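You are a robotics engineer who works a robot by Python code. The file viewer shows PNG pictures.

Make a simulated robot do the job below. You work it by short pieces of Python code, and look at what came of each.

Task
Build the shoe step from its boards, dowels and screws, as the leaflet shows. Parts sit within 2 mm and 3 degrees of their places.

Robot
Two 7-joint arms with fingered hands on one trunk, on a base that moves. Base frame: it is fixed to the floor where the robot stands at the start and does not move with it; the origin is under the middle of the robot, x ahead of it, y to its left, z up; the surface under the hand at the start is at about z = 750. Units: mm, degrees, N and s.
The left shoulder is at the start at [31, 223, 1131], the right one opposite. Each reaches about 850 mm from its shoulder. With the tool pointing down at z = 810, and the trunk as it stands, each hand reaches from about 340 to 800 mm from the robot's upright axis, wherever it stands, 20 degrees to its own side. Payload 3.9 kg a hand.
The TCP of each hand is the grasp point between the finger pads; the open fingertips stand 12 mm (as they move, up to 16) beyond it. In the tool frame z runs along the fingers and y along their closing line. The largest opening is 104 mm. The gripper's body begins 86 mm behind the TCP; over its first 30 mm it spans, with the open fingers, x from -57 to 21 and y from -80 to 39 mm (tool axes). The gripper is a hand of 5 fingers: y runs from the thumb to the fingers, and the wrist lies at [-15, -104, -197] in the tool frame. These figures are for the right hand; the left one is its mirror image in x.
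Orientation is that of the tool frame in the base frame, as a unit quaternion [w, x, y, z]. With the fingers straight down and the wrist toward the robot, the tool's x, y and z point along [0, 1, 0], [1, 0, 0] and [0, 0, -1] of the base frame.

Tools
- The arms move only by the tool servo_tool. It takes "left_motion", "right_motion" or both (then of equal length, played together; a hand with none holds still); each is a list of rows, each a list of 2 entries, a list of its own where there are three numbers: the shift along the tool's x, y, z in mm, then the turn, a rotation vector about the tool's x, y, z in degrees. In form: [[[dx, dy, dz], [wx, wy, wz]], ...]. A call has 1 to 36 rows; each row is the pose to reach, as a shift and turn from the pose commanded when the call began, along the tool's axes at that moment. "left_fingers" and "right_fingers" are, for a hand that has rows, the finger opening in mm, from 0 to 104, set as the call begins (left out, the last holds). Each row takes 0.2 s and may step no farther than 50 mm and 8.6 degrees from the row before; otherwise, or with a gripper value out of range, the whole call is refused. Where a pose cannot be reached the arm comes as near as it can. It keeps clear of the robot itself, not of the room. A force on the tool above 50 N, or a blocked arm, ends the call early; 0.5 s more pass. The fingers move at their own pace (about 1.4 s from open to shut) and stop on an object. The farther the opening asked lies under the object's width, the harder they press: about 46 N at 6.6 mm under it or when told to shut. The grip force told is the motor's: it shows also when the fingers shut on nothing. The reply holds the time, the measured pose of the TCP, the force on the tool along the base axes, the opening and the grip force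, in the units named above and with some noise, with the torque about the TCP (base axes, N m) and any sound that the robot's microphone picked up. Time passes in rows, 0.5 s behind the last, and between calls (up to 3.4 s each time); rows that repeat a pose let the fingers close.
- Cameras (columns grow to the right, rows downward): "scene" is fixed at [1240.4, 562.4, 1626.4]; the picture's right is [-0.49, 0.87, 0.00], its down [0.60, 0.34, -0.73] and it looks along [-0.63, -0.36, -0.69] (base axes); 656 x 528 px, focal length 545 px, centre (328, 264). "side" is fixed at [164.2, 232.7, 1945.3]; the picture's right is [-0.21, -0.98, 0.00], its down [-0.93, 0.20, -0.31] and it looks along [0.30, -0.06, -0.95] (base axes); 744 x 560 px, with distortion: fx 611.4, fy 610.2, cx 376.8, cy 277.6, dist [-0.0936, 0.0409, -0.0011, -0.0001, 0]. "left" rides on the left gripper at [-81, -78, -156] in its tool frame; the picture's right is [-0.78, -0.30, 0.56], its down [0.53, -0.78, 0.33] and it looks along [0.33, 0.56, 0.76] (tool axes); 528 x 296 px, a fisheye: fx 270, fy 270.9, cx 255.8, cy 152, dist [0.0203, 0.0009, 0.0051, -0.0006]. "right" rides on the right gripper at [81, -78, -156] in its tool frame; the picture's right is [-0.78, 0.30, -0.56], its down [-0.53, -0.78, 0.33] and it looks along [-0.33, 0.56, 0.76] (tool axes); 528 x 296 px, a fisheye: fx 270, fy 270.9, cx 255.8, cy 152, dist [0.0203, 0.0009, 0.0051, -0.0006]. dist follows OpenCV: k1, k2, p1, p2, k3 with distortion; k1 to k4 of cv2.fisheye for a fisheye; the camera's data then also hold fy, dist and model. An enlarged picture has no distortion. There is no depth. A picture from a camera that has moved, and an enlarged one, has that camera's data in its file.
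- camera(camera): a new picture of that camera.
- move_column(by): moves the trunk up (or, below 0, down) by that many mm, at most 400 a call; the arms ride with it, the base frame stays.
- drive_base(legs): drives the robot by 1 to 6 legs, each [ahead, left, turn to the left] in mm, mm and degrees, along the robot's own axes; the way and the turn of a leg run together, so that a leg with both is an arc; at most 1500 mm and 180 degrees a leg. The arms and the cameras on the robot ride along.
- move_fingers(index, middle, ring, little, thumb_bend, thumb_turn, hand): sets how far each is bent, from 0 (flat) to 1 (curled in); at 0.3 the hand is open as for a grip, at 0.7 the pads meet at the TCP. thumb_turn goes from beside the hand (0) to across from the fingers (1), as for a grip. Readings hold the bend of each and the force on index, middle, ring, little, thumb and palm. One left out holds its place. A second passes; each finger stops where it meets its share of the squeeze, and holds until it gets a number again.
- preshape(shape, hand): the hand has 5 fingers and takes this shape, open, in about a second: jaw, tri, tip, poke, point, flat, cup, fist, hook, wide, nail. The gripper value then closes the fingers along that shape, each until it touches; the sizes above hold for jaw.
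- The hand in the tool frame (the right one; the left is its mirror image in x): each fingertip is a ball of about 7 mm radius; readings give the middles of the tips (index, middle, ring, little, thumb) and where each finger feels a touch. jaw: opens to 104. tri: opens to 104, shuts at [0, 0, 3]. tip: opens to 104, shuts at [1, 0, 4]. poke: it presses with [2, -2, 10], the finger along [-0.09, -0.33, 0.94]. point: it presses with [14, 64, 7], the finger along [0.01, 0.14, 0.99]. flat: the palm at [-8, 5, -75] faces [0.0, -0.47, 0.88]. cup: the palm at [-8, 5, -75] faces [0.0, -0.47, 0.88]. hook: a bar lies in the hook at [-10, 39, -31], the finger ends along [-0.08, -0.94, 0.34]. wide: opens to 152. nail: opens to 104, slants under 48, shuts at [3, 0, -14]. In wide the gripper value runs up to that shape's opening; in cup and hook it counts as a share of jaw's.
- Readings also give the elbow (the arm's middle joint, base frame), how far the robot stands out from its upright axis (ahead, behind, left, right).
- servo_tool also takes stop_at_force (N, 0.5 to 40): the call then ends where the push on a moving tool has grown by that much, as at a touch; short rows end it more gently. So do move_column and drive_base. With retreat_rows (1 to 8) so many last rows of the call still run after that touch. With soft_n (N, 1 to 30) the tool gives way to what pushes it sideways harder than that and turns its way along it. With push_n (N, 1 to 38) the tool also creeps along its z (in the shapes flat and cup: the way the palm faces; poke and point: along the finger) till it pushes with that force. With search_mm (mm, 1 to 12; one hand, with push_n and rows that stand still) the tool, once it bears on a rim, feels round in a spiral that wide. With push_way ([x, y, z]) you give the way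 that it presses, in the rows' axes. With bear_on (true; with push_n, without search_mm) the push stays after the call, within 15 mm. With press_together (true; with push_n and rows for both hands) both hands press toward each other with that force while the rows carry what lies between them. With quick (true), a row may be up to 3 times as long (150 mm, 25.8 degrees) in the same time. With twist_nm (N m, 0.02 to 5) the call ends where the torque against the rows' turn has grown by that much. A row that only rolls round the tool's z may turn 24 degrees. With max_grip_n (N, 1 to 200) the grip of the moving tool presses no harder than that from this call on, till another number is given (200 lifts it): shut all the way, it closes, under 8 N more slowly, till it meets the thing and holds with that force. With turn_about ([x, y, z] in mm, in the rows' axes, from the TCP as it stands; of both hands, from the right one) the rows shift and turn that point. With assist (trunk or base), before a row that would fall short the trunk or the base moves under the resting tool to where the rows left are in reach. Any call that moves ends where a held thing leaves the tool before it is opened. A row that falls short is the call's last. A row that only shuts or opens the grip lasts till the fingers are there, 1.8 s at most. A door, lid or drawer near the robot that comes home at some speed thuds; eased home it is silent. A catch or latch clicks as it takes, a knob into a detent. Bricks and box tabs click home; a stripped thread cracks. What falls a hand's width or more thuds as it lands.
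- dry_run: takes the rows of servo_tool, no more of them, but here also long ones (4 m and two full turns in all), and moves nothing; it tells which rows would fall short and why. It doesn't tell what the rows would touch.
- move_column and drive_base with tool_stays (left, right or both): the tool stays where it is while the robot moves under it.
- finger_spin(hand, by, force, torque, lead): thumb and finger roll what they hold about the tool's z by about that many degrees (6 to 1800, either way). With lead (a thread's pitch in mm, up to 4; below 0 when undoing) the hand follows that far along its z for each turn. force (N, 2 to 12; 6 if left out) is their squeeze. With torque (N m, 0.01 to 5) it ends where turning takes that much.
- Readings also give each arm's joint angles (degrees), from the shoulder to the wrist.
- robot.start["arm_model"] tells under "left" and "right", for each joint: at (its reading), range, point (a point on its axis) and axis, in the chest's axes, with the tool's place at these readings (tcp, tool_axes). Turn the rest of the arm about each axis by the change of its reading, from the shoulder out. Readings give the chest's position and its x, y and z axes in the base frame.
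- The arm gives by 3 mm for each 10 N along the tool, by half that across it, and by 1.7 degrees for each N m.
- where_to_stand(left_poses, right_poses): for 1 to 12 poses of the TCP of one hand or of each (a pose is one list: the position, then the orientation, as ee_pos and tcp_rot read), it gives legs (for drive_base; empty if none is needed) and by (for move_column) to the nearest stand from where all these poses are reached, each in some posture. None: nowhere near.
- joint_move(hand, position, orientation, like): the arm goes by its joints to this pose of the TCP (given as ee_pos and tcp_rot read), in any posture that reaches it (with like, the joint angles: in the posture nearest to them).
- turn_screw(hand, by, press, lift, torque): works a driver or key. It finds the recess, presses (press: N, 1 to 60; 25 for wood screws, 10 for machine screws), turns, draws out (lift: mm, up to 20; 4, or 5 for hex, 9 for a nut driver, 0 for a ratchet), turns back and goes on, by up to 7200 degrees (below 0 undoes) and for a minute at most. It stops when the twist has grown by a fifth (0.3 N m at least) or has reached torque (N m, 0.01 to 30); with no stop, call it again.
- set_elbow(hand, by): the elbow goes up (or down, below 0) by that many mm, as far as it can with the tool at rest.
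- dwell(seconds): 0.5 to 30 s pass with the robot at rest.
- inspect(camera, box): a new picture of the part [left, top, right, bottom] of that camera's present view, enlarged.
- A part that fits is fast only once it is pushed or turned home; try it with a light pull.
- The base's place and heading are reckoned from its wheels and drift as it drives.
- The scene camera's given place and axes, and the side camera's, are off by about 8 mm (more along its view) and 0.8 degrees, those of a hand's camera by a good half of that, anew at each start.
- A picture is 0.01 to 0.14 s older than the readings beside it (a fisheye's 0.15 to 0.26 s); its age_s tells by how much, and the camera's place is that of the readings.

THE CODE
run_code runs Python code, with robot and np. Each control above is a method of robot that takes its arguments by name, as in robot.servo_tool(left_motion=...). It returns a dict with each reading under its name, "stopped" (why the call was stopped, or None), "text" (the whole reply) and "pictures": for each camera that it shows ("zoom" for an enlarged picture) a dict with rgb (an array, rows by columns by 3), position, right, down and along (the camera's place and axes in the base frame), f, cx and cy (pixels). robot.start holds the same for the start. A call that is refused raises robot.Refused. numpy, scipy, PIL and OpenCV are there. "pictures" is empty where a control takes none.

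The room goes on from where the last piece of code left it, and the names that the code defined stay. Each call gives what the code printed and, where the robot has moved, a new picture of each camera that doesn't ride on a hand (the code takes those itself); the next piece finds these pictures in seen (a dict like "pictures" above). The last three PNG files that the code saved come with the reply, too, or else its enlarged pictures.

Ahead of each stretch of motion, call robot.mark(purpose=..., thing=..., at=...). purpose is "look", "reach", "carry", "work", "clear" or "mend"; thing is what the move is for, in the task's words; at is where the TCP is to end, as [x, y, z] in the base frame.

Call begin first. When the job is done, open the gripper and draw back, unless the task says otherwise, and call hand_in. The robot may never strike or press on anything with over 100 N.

Request:
begin()

```text
The code runs in /workdir/runs/start0.
time_s: 0.0
left_ee_pos: [542.3, 198.6, 990.4]
left_tcp_rot: [-0.001, 0.707, 0.707, 0.0]
left_wrist_force: [0.3, -0.7, -0.2]
left_moment: [0.01, 0.03, 0.03]
left_finger_gap: 103.8
left_grasp_force: 0.1
left_shape: jaw
left_bend: [0.3, 0.3, 0.3, 0.3, 0.3, 0.97]
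left_finger forces: [0.0, 0.1, 0.1, 0.0, 0.0, 0.0]
left_fingertips: [[-5.6, 57.7, 2.2], [10.8, 59.0, 4.3], [28.0, 59.9, 1.1], [43.2, 56.7, -18.5], [0.1, -58.7, 1.9]]
left_joint angles: [64.7, 34.9, -37.9, 106.4, 42.3, -101.8, 41.2]
left_elbow: [281.6, 398.7, 1008.4]
right_ee_pos: [450.2, -225.6, 1035.7]
right_tcp_rot: [-0.001, 0.707, 0.707, -0.001]
right_wrist_force: [0.6, -0.4, 0.6]
right_moment: [-0.03, -0.04, 0.01]
right_finger_gap: 103.6
right_grasp_force: 0.0
right_shape: jaw
right_bend: [0.3, 0.3, 0.3, 0.3, 0.3, 0.97]
right_finger forces: [0.0, 0.1, 0.0, 0.1, 0.0, 0.0]
right_fingertips: [[6.7, 58.1, 2.8], [-11.9, 58.8, 4.0], [-28.1, 59.7, 0.0], [-43.0, 57.3, -18.4], [0.1, -59.4, 2.0]]
right_joint angles: [79.6, 54.9, -50.4, 124.3, -115.7, 99.9, -122.9]
right_elbow: [228.9, -481.9, 1093.0]
trunk travel left (down, up): [-249.0, 143.0]
robot x, y, heading: [1.1, 3.2, 0.2]
stands out: [619.0, 394.0, 479.0, 559.0]
chest position: [-8.7, -1.4, 1134.8]
chest axes: [[0.9972, 0.0, -0.0752], [0.0, 1.0, 0.0002], [0.0752, -0.0002, 0.9972]]
at 0 s; pictures: scene, side
```

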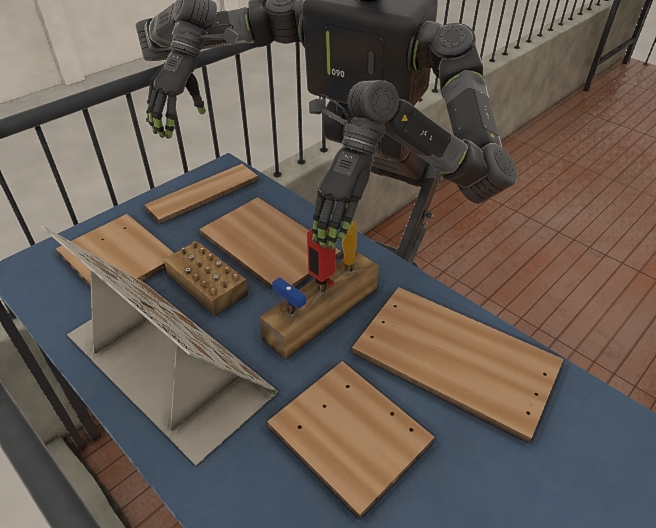

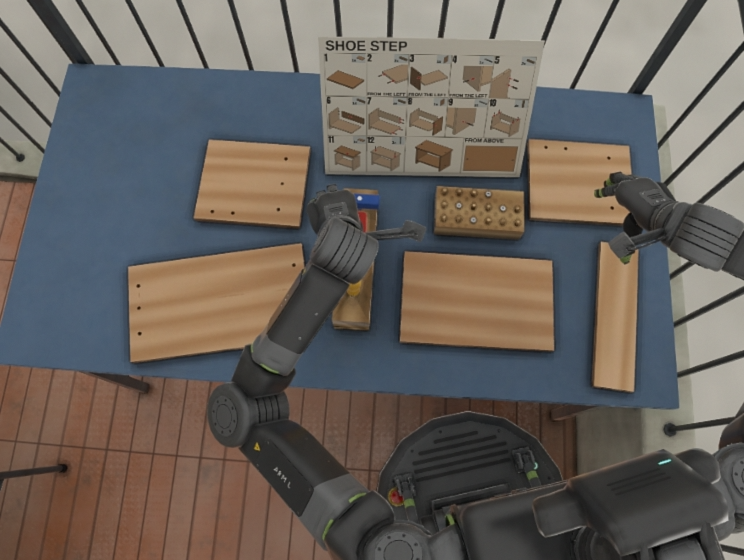

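```python
from PIL import Image
import cv2
print(robot.start.keys())
print(robot.start['arm_model'])
def save(p,name,scale=1):
    im=Image.fromarray(p['rgb'] if isinstance(p,dict) else p)
    if scale!=1: im=im.resize((int(im.width*scale),int(im.height*scale)),Image.LANCZOS)
    im.save(name)
r=robot.inspect(camera='side',box=[310,30,550,185])
print(r['text']); z=r['pictures']['zoom']; print({k:v for k,v in z.items() if k!='rgb'}, z['rgb'].shape)
save(z,'a.png')
```

```text
dict_keys(['stopped', 'text', 'time_s', 'left_ee_pos', 'left_tcp_rot', 'left_wrist_force', 'left_moment', 'left_finger_gap', 'left_grasp_force', 'left_shape', 'left_bend', 'left_finger forces', 'left_fingertips', 'left_joint angles', 'left_elbow', 'right_ee_pos', 'right_tcp_rot', 'right_wrist_force', 'right_moment', 'right_finger_gap', 'right_grasp_force', 'right_shape', 'right_bend', 'right_finger forces', 'right_fingertips', 'right_joint angles', 'right_elbow', 'trunk travel left (down, up)', 'robot x, y, heading', 'stands out', 'chest position', 'chest axes', 'pictures', 'arm_model'])
{'left': {'at': [64.67, 34.88, -37.88, 106.38, 42.26, -101.79, 41.22], 'range': [[-66.0, 170.0], [-23.0, 147.0], [-147.0, 147.0], [2.0, 144.0], [-164.0, 164.0], [-115.0, 115.0], [-172.0, 172.0]], 'point': [[39.2, 153.7, -0.4], [39.2, 223.2, -0.4], [112.1, 279.4, -34.8], [295.3, 400.5, -103.9], [353.8, 346.2, -45.5], [439.9, 213.7, 86.0], [476.2, 213.7, 44.7]], 'axis': [[0.0, -1.0, 0.0002], [0.4271, 0.0001, 0.9042], [-0.7418, -0.5718, 0.3505], [0.1458, -0.6476, -0.7479], [-0.4188, 0.6445, -0.6397], [-0.4948, -0.7527, -0.4344], [-0.6598, 0.0001, 0.7514]], 'slides': [False, False, False, False, False, False, False], 'tcp': [558.8, 198.7, -102.9], 'tool_axes': [[-0.0004, 1.0, -0.0005], [0.9972, 0.0004, 0.0747], [0.0747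, -0.0005, -0.9972]]}, 'right': {'at': [79.64, 54.91, -50.43, 124.29, -115.73, 99.91, -122.89], 'range': [[-66.0, 170.0], [-23.0, 147.0], [-147.0, 147.0], [2.0, 144.0], [-164.0, 164.0], [-115.0, 115.0], [-172.0, 172.0]], 'point': [[39.2, -153.4, -0.3], [39.2, -222.9, -0.3], [94.8, -303.3, -10.4], [239.2, -482.1, -23.7], [284.7, -410.5, 27.0], [344.0, -240.5, 126.2], [380.3, -240.4, 84.9]], 'axis': [[0.0, -1.0, 0.0002], [-0.1791, -0.0002, -0.9838], [0.5656, -0.8182, -0.1029], [-0.3747, -0.3661, 0.8518], [0.2884, 0.8272, 0.4823], [-0.6311, 0.543, -0.5539], [0.6597, 0.0001, -0.7515]], 'slides': [False, False, False, False, False, False, False], 'tcp': [462.9, -225.4, -62.7], 'tool_axes': [[-0.0001, 1.0, 0.0001], [0.9972, 0.0001, 0.0746], [0.0746, 0.0001, -0.9972]]}}
3.04 times; it has an f, cx and cy of its own
{'position': array([ 164.2,  232.7, 1945.3]), 'right': array([-0.2077, -0.9782,  0.    ]), 'down': array([-0.9305,  0.1975, -0.3084]), 'along': array([ 0.3017, -0.0641, -0.9512]), 'f': 1860.0, 'cx': 206.0, 'cy': 808.5, 'age_s': 0.135} (564, 744, 3)
at 0 s; pictures: a.png
```

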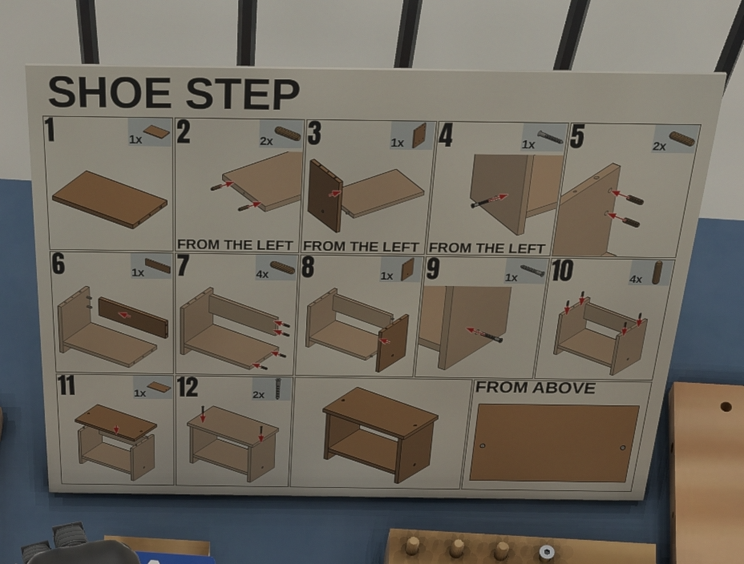

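```python
def zoom(cam,box,name=None,scale=1):
    r=robot.inspect(camera=cam,box=[int(b) for b in box]); z=r['pictures']['zoom']
    if name: save(z,name,scale)
    return z
zoom('side',[320,50,430,135],'a.png',1.5)
zoom('side',[425,50,540,135],'b.png',1.5)
zoom('side',[320,105,430,180],'c.png',1.5);
```

```text
at 0 s; pictures: a.png, b.png, c.png
```

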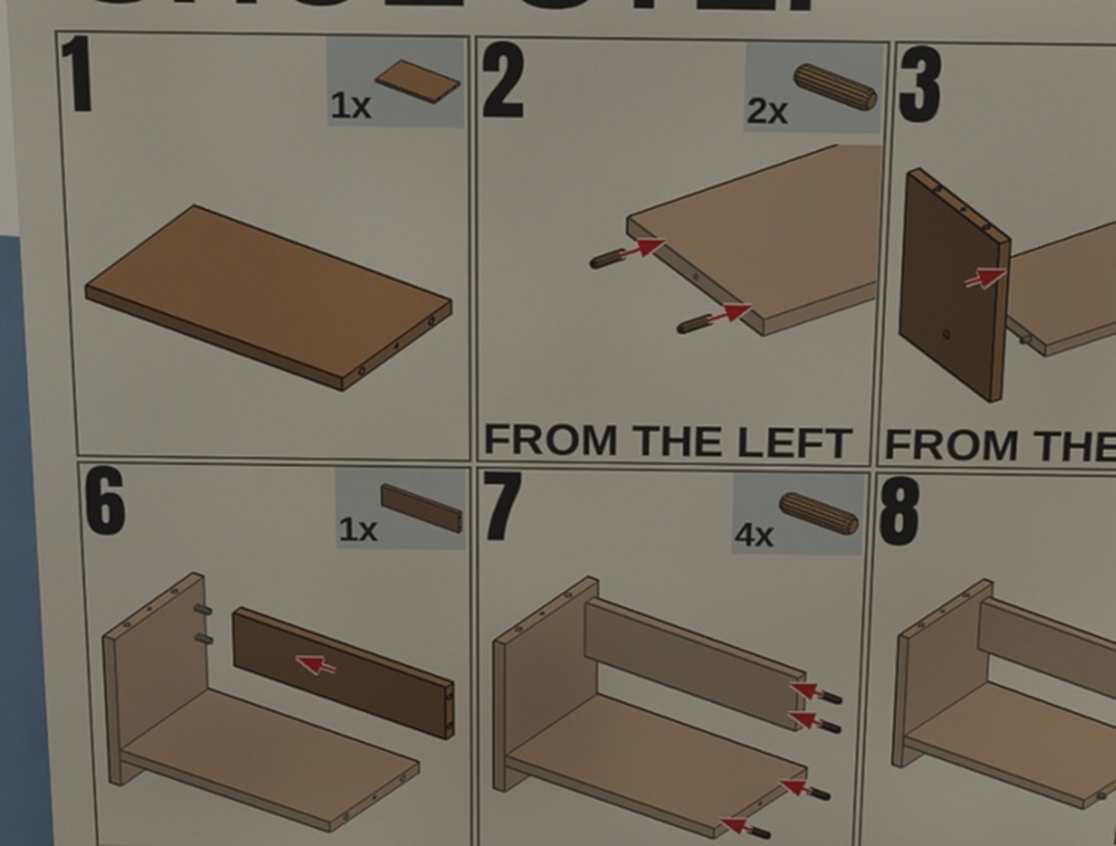

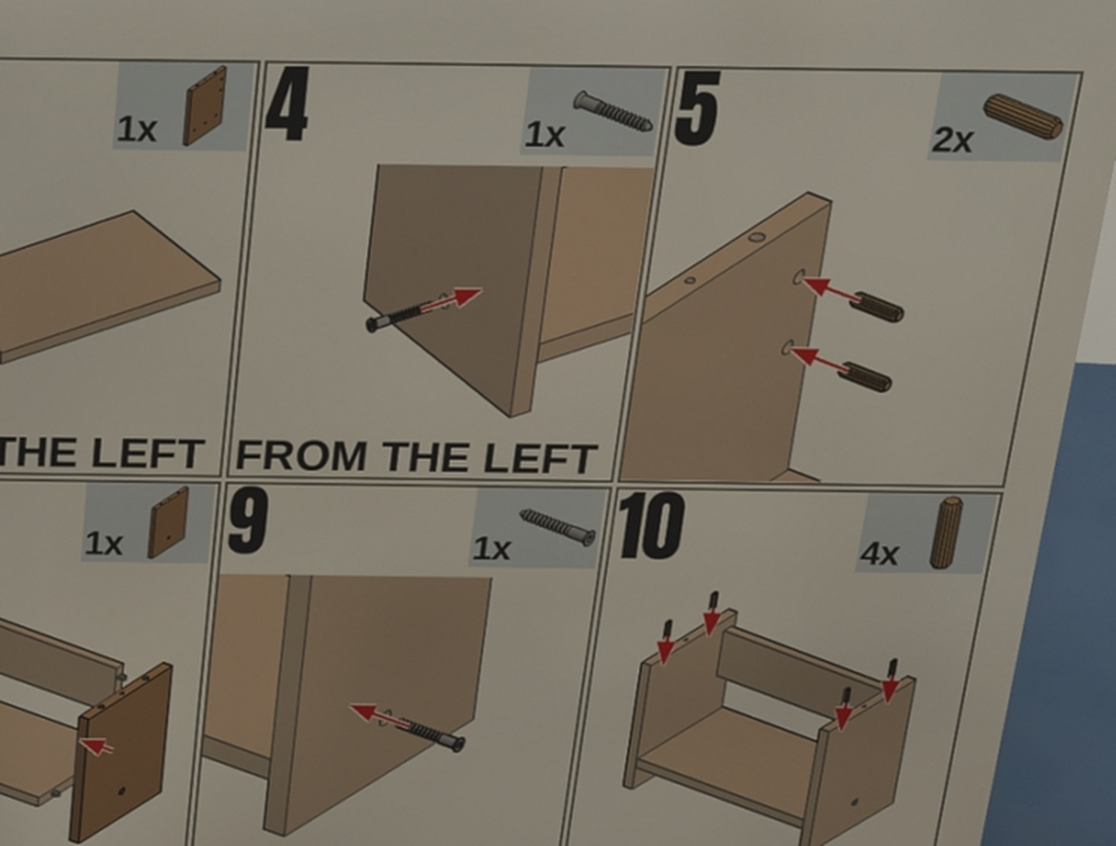

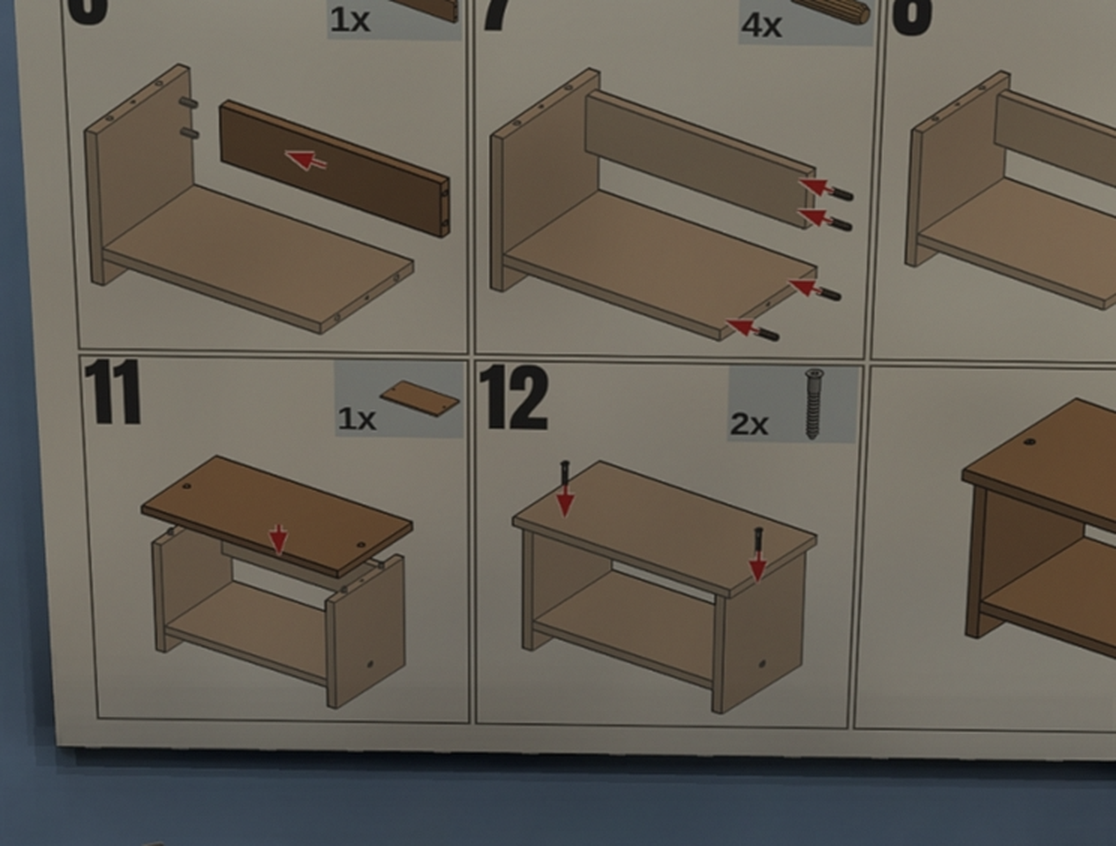

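```python
zoom('side',[425,105,540,180],'a.png',1.5)
zoom('side',[420,165,545,255],'b.png',1.5)
zoom('scene',[245,205,395,365],'c.png',1.5);
```

```text
at 0 s; pictures: a.png, b.png, c.png
```

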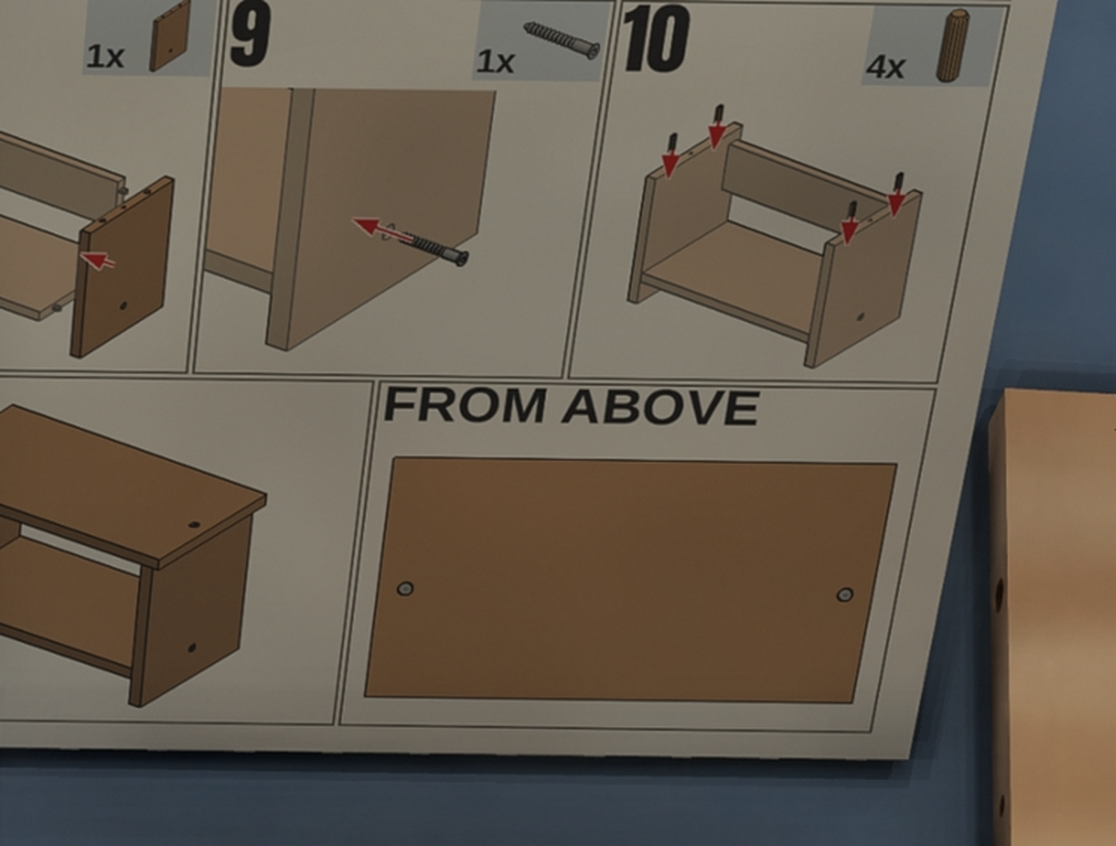

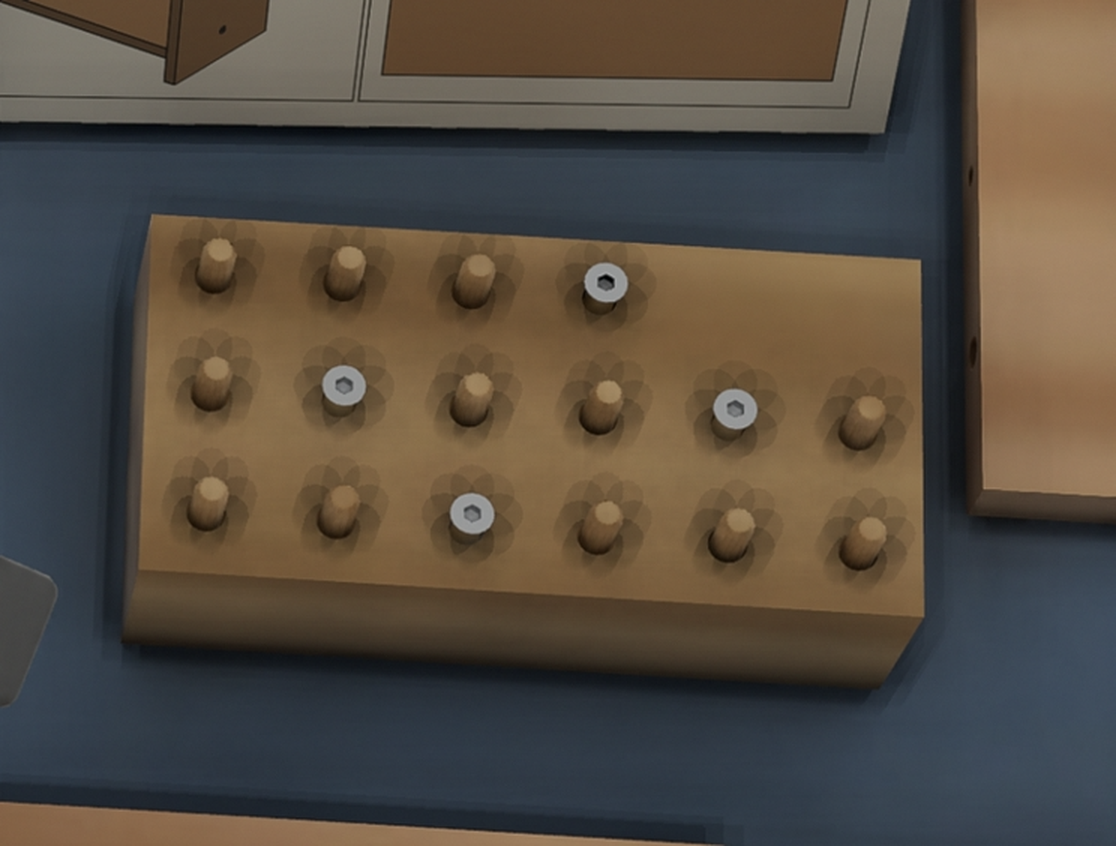

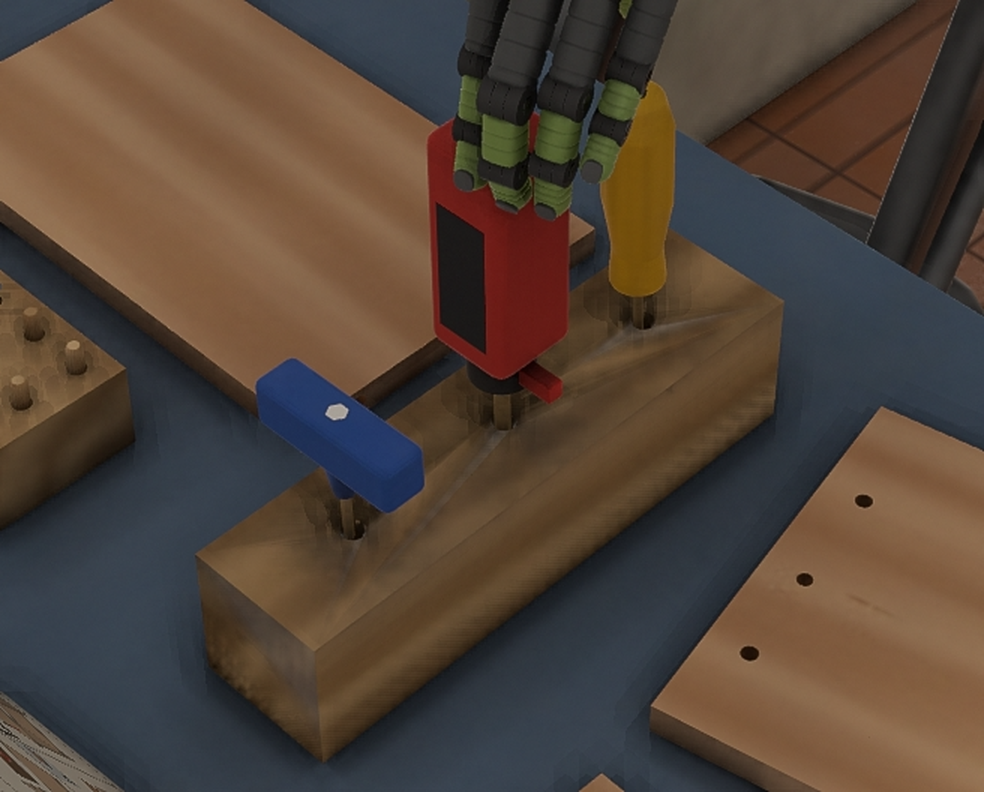

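```python
zoom('side',[180,125,325,240],'a.png',1.5)
zoom('side',[515,125,660,240],'b.png',1.5)
zoom('side',[115,230,320,375],'c.png',1.5);
```

```text
at 0 s; pictures: a.png, b.png, c.png
```

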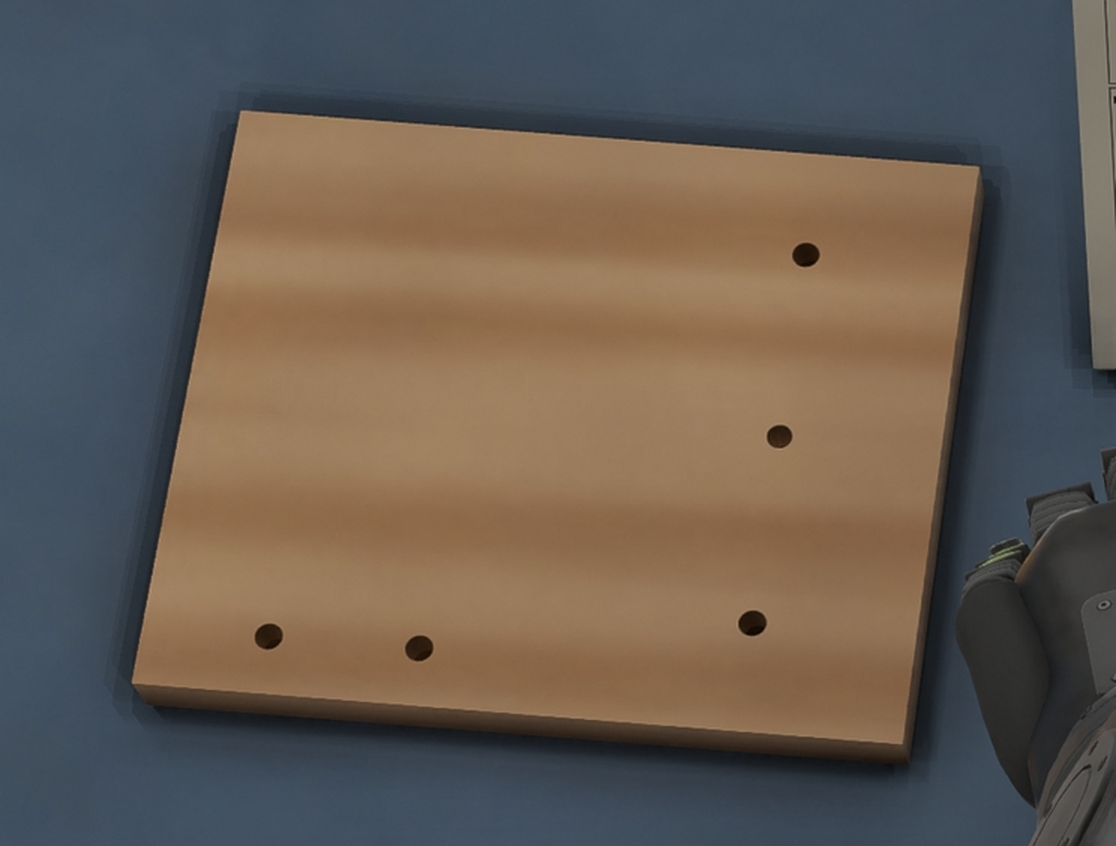

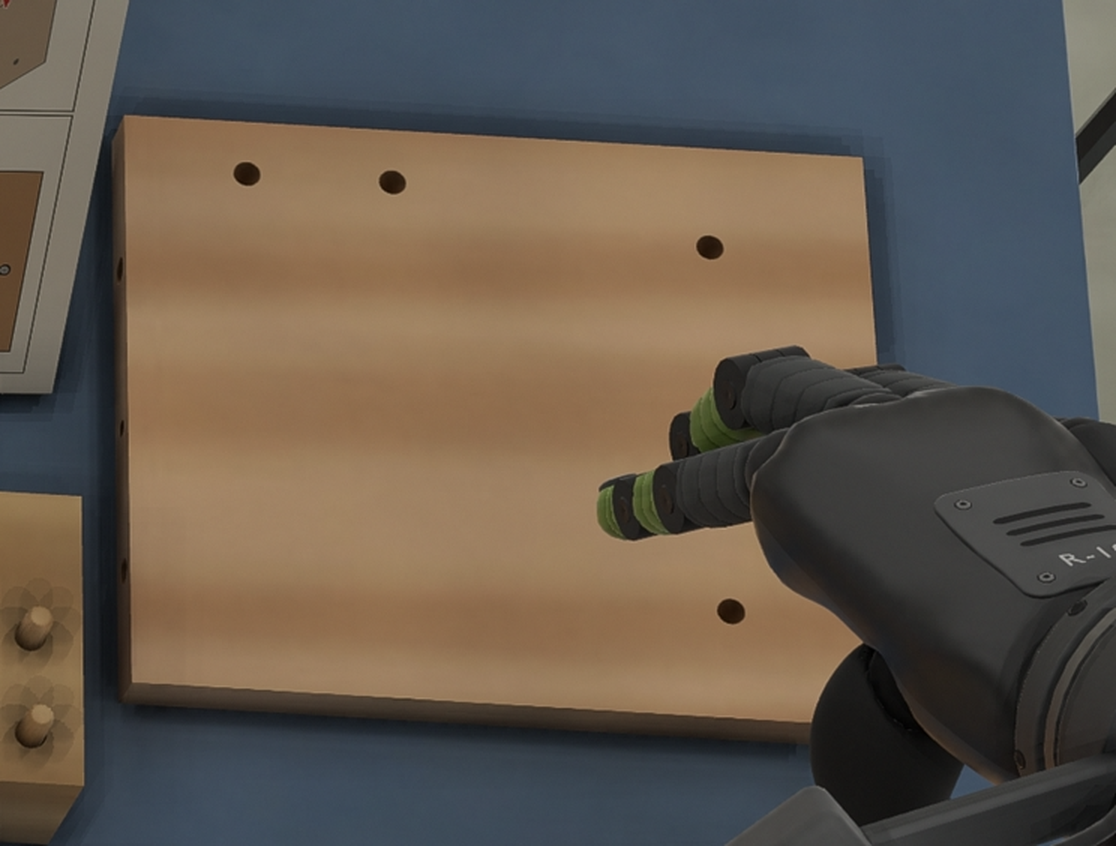

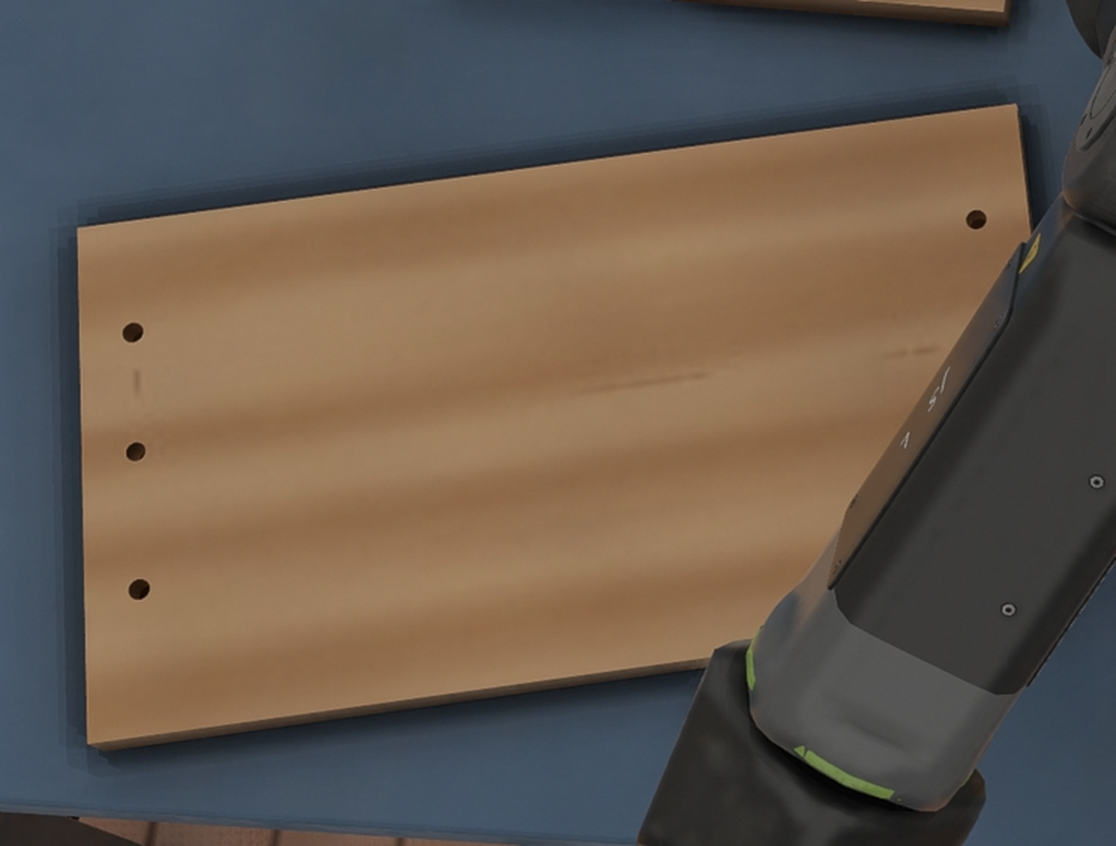

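```python
zoom('scene',[255,350,450,525],'a.png',1.5)
zoom('scene',[40,150,320,330],'b.png',1.8)
zoom('scene',[340,275,580,455],'c.png',1.5);
```

```text
at 0 s; pictures: a.png, b.png, c.png
```

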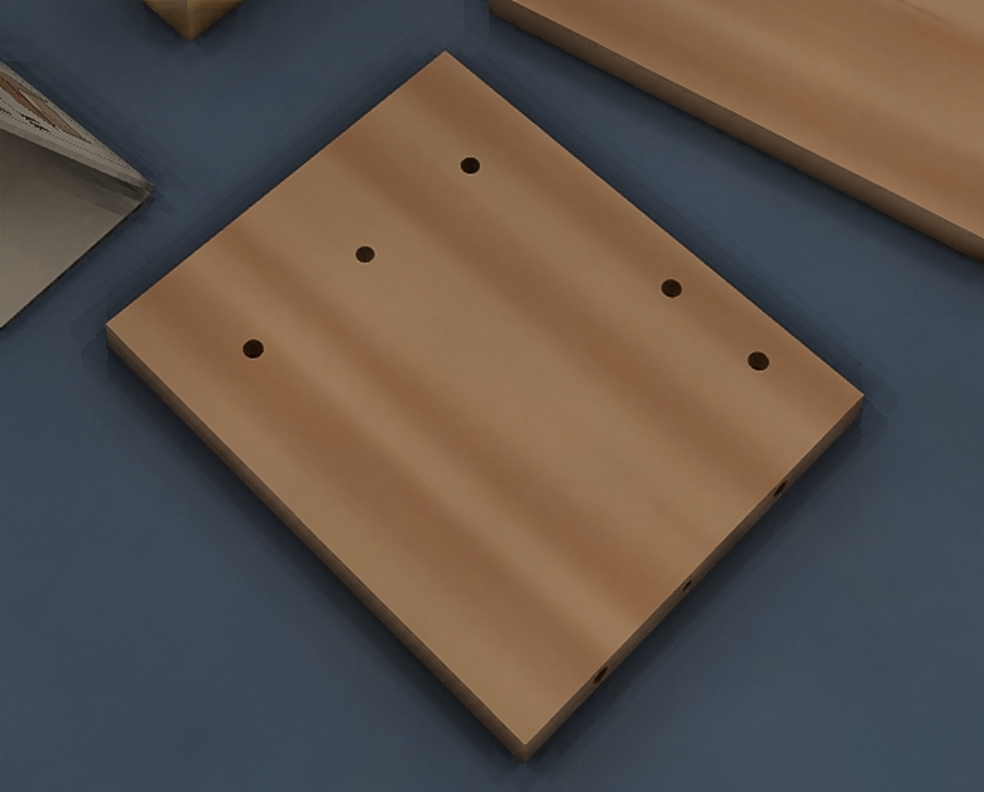

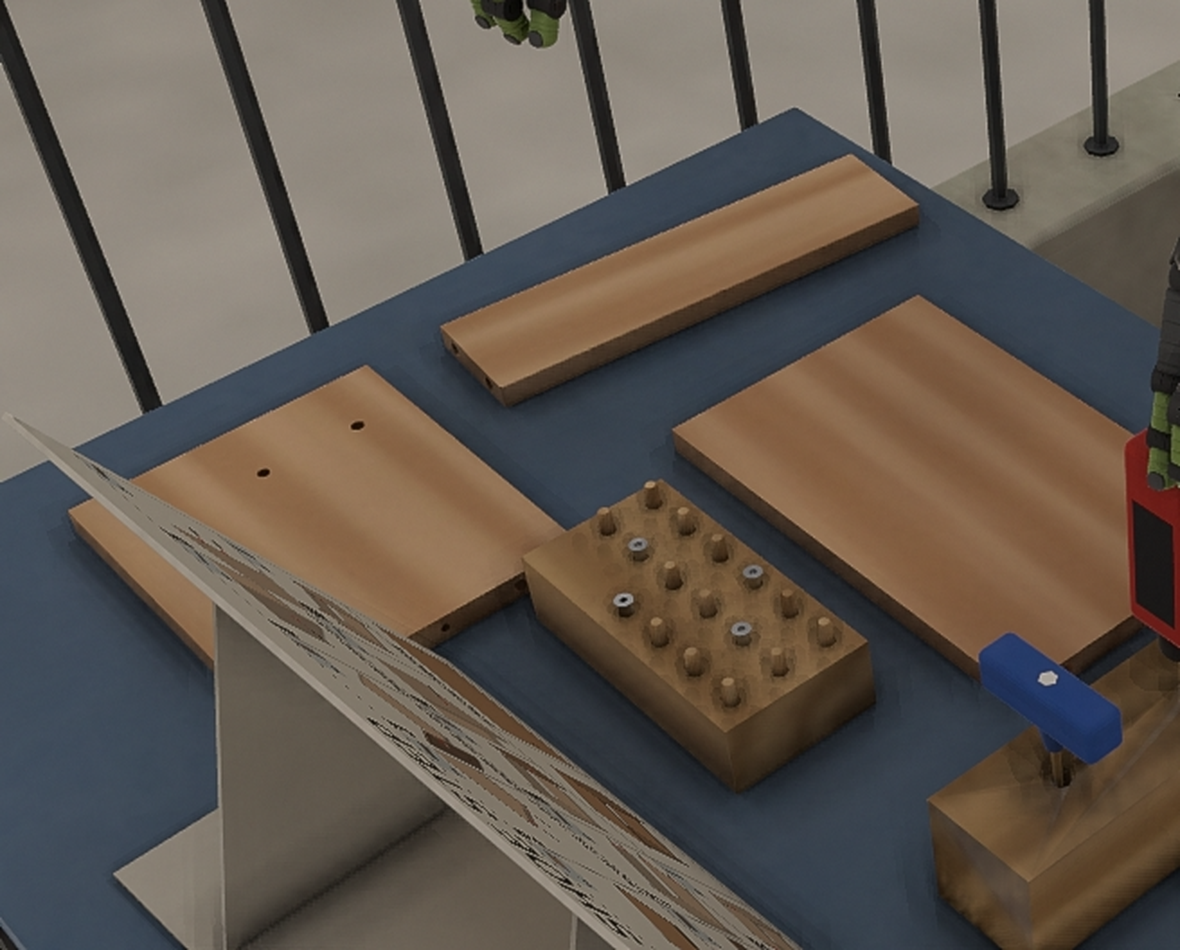

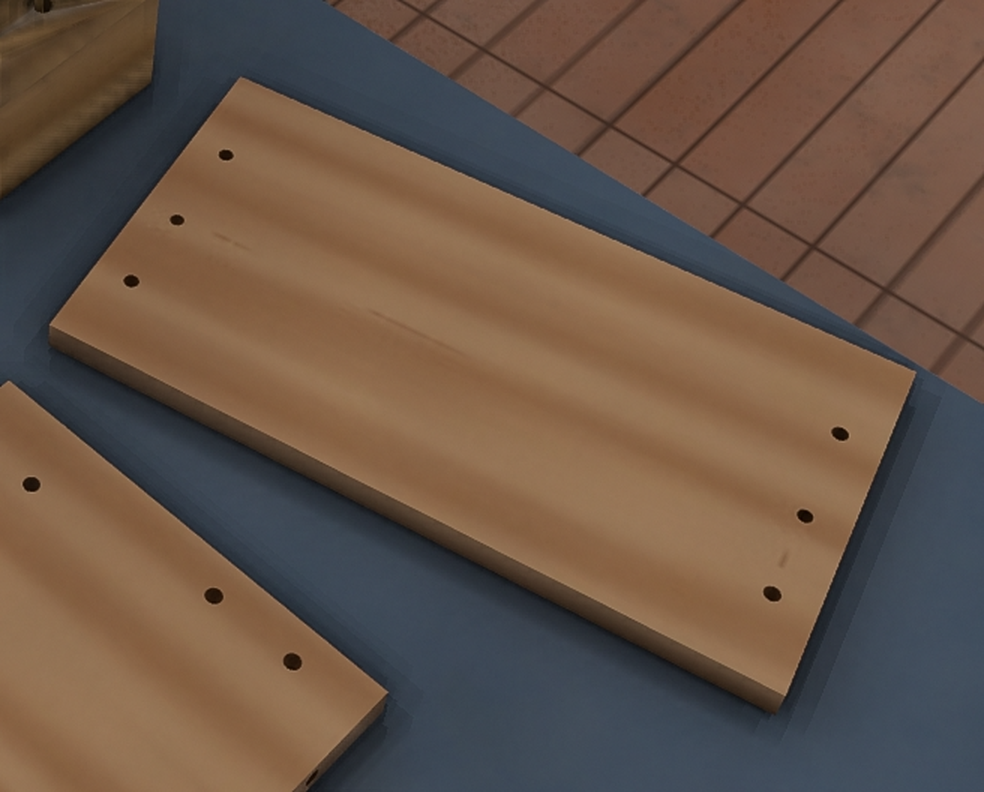

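```python
from scipy.spatial.transform import Rotation as Rot
np.set_printoptions(precision=2,suppress=True,linewidth=160)
for c in ['left','right','side','scene']:
    r=robot.camera(camera=c); p=r['pictures'][c]
    print(c,{k:v for k,v in p.items() if k!='rgb'},p['rgb'].shape)
    globals()['p0_'+c]=p
print(r['text']); print(r.keys())
save(p0_left,'a.png',2); save(p0_right,'b.png',2); save(p0_side,'c.png',1.5)
```

```text
left {'position': array([ 466.1,  116.6, 1145.3]), 'right': array([-0.3 , -0.78, -0.56]), 'down': array([-0.78,  0.53, -0.33]), 'along': array([ 0.55,  0.33, -0.76]), 'f': 270.0, 'cx': 255.8, 'cy': 152.0, 'fy': 270.9, 'dist': array([ 0.02,  0.  ,  0.01, -0.  ]), 'model': 'fisheye', 'age_s': 0.204} (296, 528, 3)
right {'position': array([ 373.1, -144.3, 1192.8]), 'right': array([ 0.3 , -0.78,  0.56]), 'down': array([-0.78, -0.53, -0.33]), 'along': array([ 0.55, -0.34, -0.76]), 'f': 270.0, 'cx': 255.8, 'cy': 152.0, 'fy': 270.9, 'dist': array([ 0.02,  0.  ,  0.01, -0.  ]), 'model': 'fisheye', 'age_s': 0.205} (296, 528, 3)
side {'position': array([ 164.2,  232.7, 1945.3]), 'right': array([-0.21, -0.98,  0.  ]), 'down': array([-0.93,  0.2 , -0.31]), 'along': array([ 0.3 , -0.06, -0.95]), 'f': 611.4, 'cx': 376.8, 'cy': 277.6, 'fy': 610.2, 'dist': array([-0.09,  0.04, -0.  , -0.  ,  0.  ]), 'model': 'radial', 'age_s': 0.135} (560, 744, 3)
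scene {'position': array([1240.4,  562.4, 1626.4]), 'right': array([-0.49,  0.87,  0.  ]), 'down': array([ 0.6 ,  0.34, -0.73]), 'along': array([-0.63, -0.36, -0.69]), 'f': 544.9, 'cx': 328.0, 'cy': 264.0, 'age_s': 0.113} (528, 656, 3)
taken
dict_keys(['stopped', 'text', 'taken', 'pictures'])
at 0 s; pictures: a.png, b.png, c.png
```

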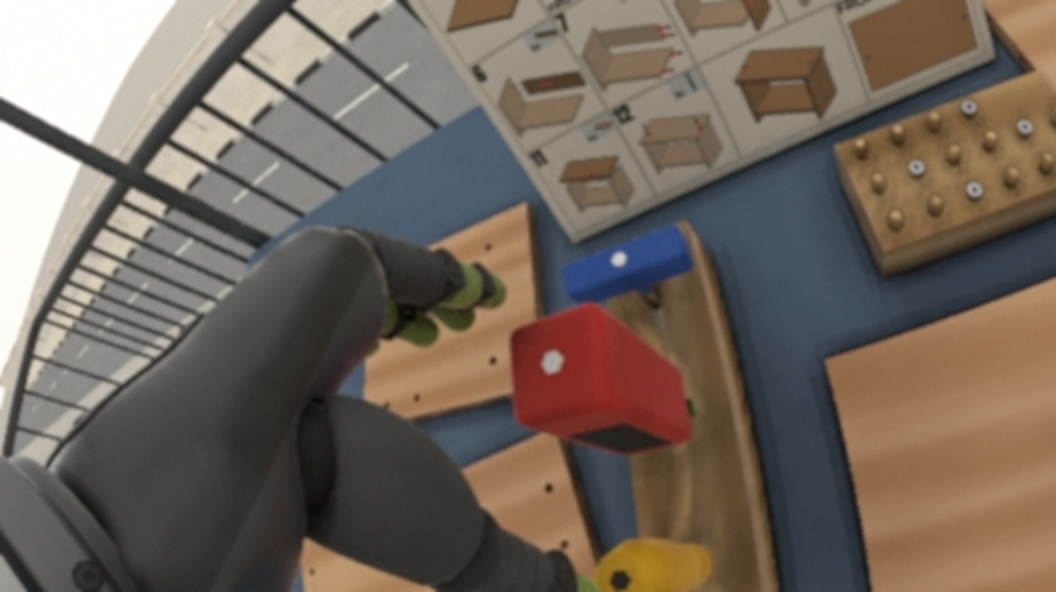

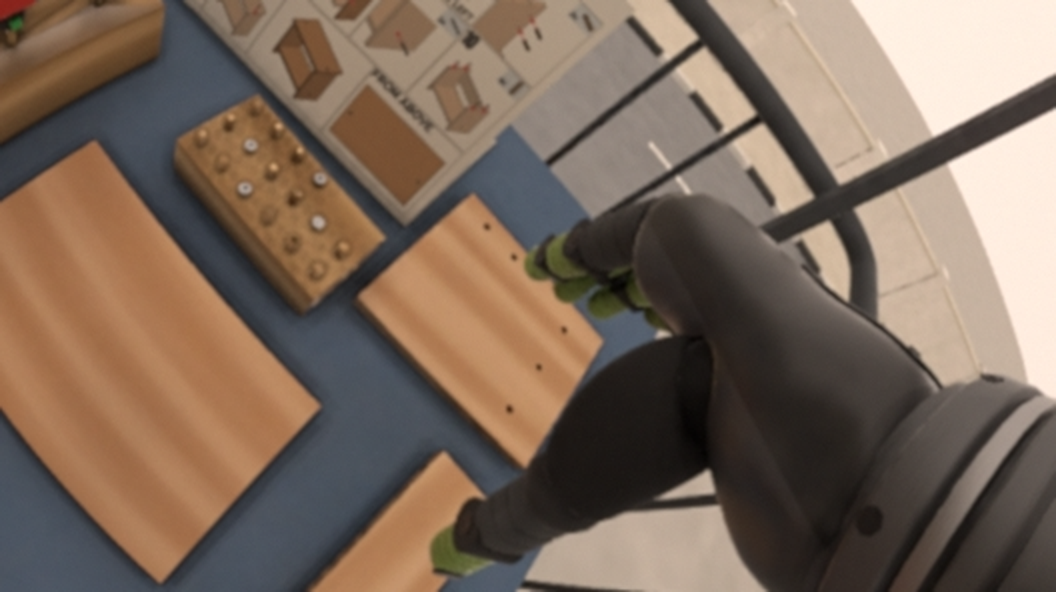

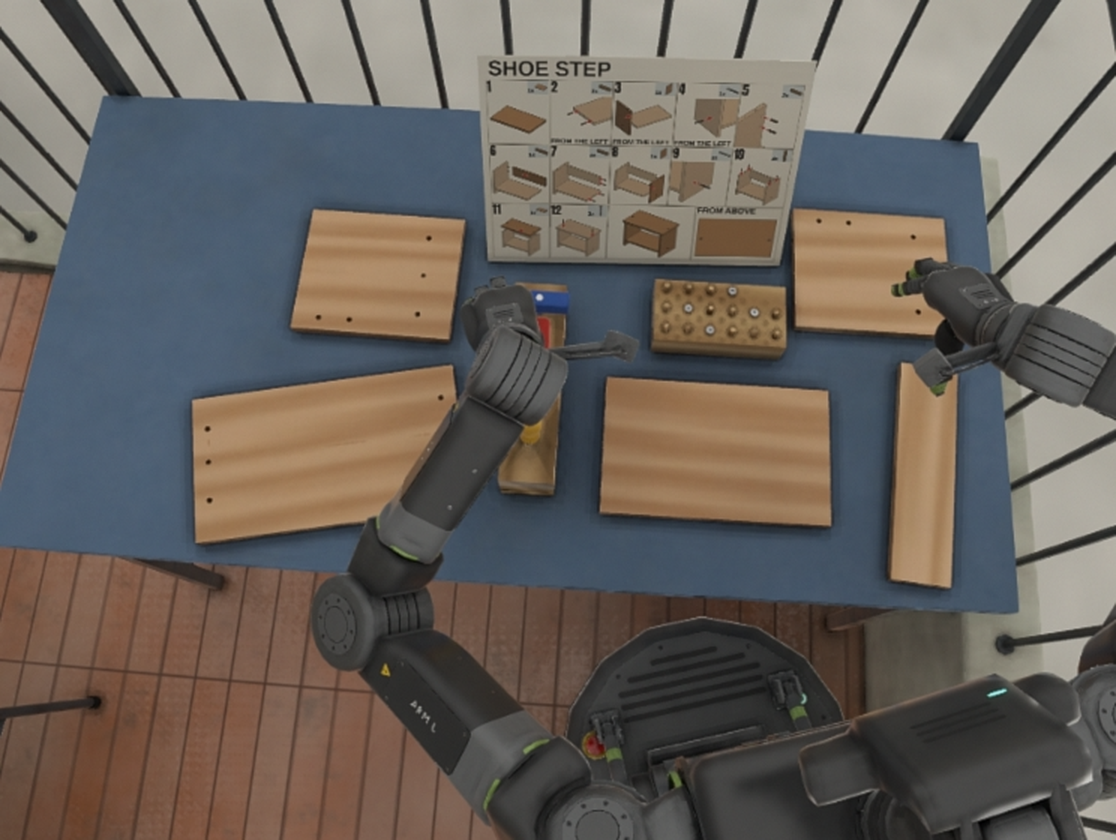

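```python
def Rcam(p): 
    R=np.array([p['right'],p['down'],p['along']],float).T
    U,S,Vt=np.linalg.svd(R); return U@Vt
def undist(p,uv):
    uv=np.atleast_2d(np.array(uv,float))
    f=p['f']; fy=p.get('fy',f)
    K=np.array([[f,0,p['cx']],[0,fy,p['cy']],[0,0,1.]])
    m=p.get('model')
    if m=='fisheye':
        x=(uv[:,0]-p['cx'])/f; y=(uv[:,1]-p['cy'])/fy
        td=np.hypot(x,y); th=td.copy(); k=p['dist']
        for i in range(20):
            t2=th*th; th=th-(th*(1+k[0]*t2+k[1]*t2**2+k[2]*t2**3+k[3]*t2**4)-td)/(1+3*k[0]*t2+5*k[1]*t2**2+7*k[2]*t2**3+9*k[3]*t2**4)
        s=np.sin(th)/np.maximum(td,1e-9)
        return np.c_[x*s,y*s,np.cos(th)]
    if m=='radial':
        n=cv2.undistortPoints(uv.reshape(-1,1,2),K,np.array(p['dist'],float)).reshape(-1,2)
    else: n=np.c_[(uv[:,0]-p['cx'])/f,(uv[:,1]-p['cy'])/fy]
    d=np.c_[n,np.ones(len(n))]; return d/np.linalg.norm(d,axis=1)[:,None]
def camproj(p,Q):
    Q=np.atleast_2d(Q); f=p['f']; fy=p.get('fy',f); m=p.get('model')
    if m=='fisheye':
        r=np.hypot(Q[:,0],Q[:,1]); th=np.arctan2(r,Q[:,2]); k=p['dist']; t2=th*th
        td=th*(1+k[0]*t2+k[1]*t2**2+k[2]*t2**3+k[3]*t2**4); s=td/np.maximum(r,1e-9)
        return np.c_[p['cx']+f*Q[:,0]*s,p['cy']+fy*Q[:,1]*s]
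    x=Q[:,0]/Q[:,2]; y=Q[:,1]/Q[:,2]
    if m=='radial':
        k1,k2,p1,p2,k3=p['dist']; r2=x*x+y*y; g=1+k1*r2+k2*r2**2+k3*r2**3
        x,y=x*g+2*p1*x*y+p2*(r2+2*x*x), y*g+p1*(r2+2*y*y)+2*p2*x*y
    return np.c_[p['cx']+f*x,p['cy']+fy*y]
def rays(p,uv): return undist(p,uv)@Rcam(p).T
def proj(p,P): return camproj(p,(np.atleast_2d(np.array(P,float))-p['position'])@Rcam(p))
def onz(p,uv,z):
    d=rays(p,uv); o=np.array(p['position'],float); t=(z-o[2])/d[:,2]; return o+d*t[:,None]
def tri(obs):
    A=np.zeros((3,3)); b=np.zeros(3); L=[]
    for p,uv in obs:
        d=rays(p,uv)[0]; o=np.array(p['position'],float); M=np.eye(3)-np.outer(d,d); A+=M; b+=M@o; L.append((M,o))
    X=np.linalg.solve(A,b); return X,[round(float(np.linalg.norm(M@(X-o))),2) for M,o in L]
Z={}
Z['sL']=zoom('side',[180,125,325,240]); Z['sR']=zoom('side',[515,125,660,240]); Z['sT']=zoom('side',[115,230,320,375])
Z['cL']=zoom('scene',[255,350,450,525]); Z['cM']=zoom('scene',[40,150,320,330]); Z['cT']=zoom('scene',[340,275,580,455])
Z['sB']=zoom('side',[420,165,545,255]); Z['cK']=zoom('scene',[245,205,395,365])
Z['sS']=zoom('side',[385,230,660,405])
def S(uv,s=1.5): return (np.array(uv,float)+0.5)/s-0.5
a=[(240,111),(980,166),(905,744),(132,683),(806,255),(779,436),(752,623),(419,648),(268,636)]
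b=[(525,745),(106,326),(445,51),(864,396),(253,349),(365,254),(470,165),(671,288),(758,361)]
for u,v in zip(a,b): print(tri([(Z['sL'],S(u)),(Z['cL'],S(v))]))
print(onz(Z['sL'],S(a),766))
save(Z['sS'],'a.png',1.5)
```

```text
(array([919.73, 441.99, 784.12]), [5.22, 5.22])
(array([857.95, 229.99, 780.66]), [4.34, 4.34])
(array([679.5 , 282.14, 779.12]), [5.7, 5.7])
(array([742.35, 494.56, 781.69]), [6.27, 6.27])
(array([838.8 , 284.9 , 781.65]), [5.01, 5.01])
(array([782.  , 301.79, 781.44]), [5.48, 5.48])
(array([725.08, 318.52, 780.83]), [5.95, 5.95])
(array([736.48, 412.85, 781.69]), [6.23, 6.23])
(array([748.84, 454.55, 782.15]), [6.32, 6.32])
[[929.81 450.28 766.  ]
 [864.61 233.96 766.  ]
 [683.16 288.08 766.  ]
 [748.62 504.28 766.  ]
 [845.71 290.28 766.  ]
 [788.02 307.86 766.  ]
 [730.03 325.26 766.  ]
 [742.31 421.3  766.  ]
 [755.22 463.8  766.  ]]
at 0 s; pictures: a.png
```

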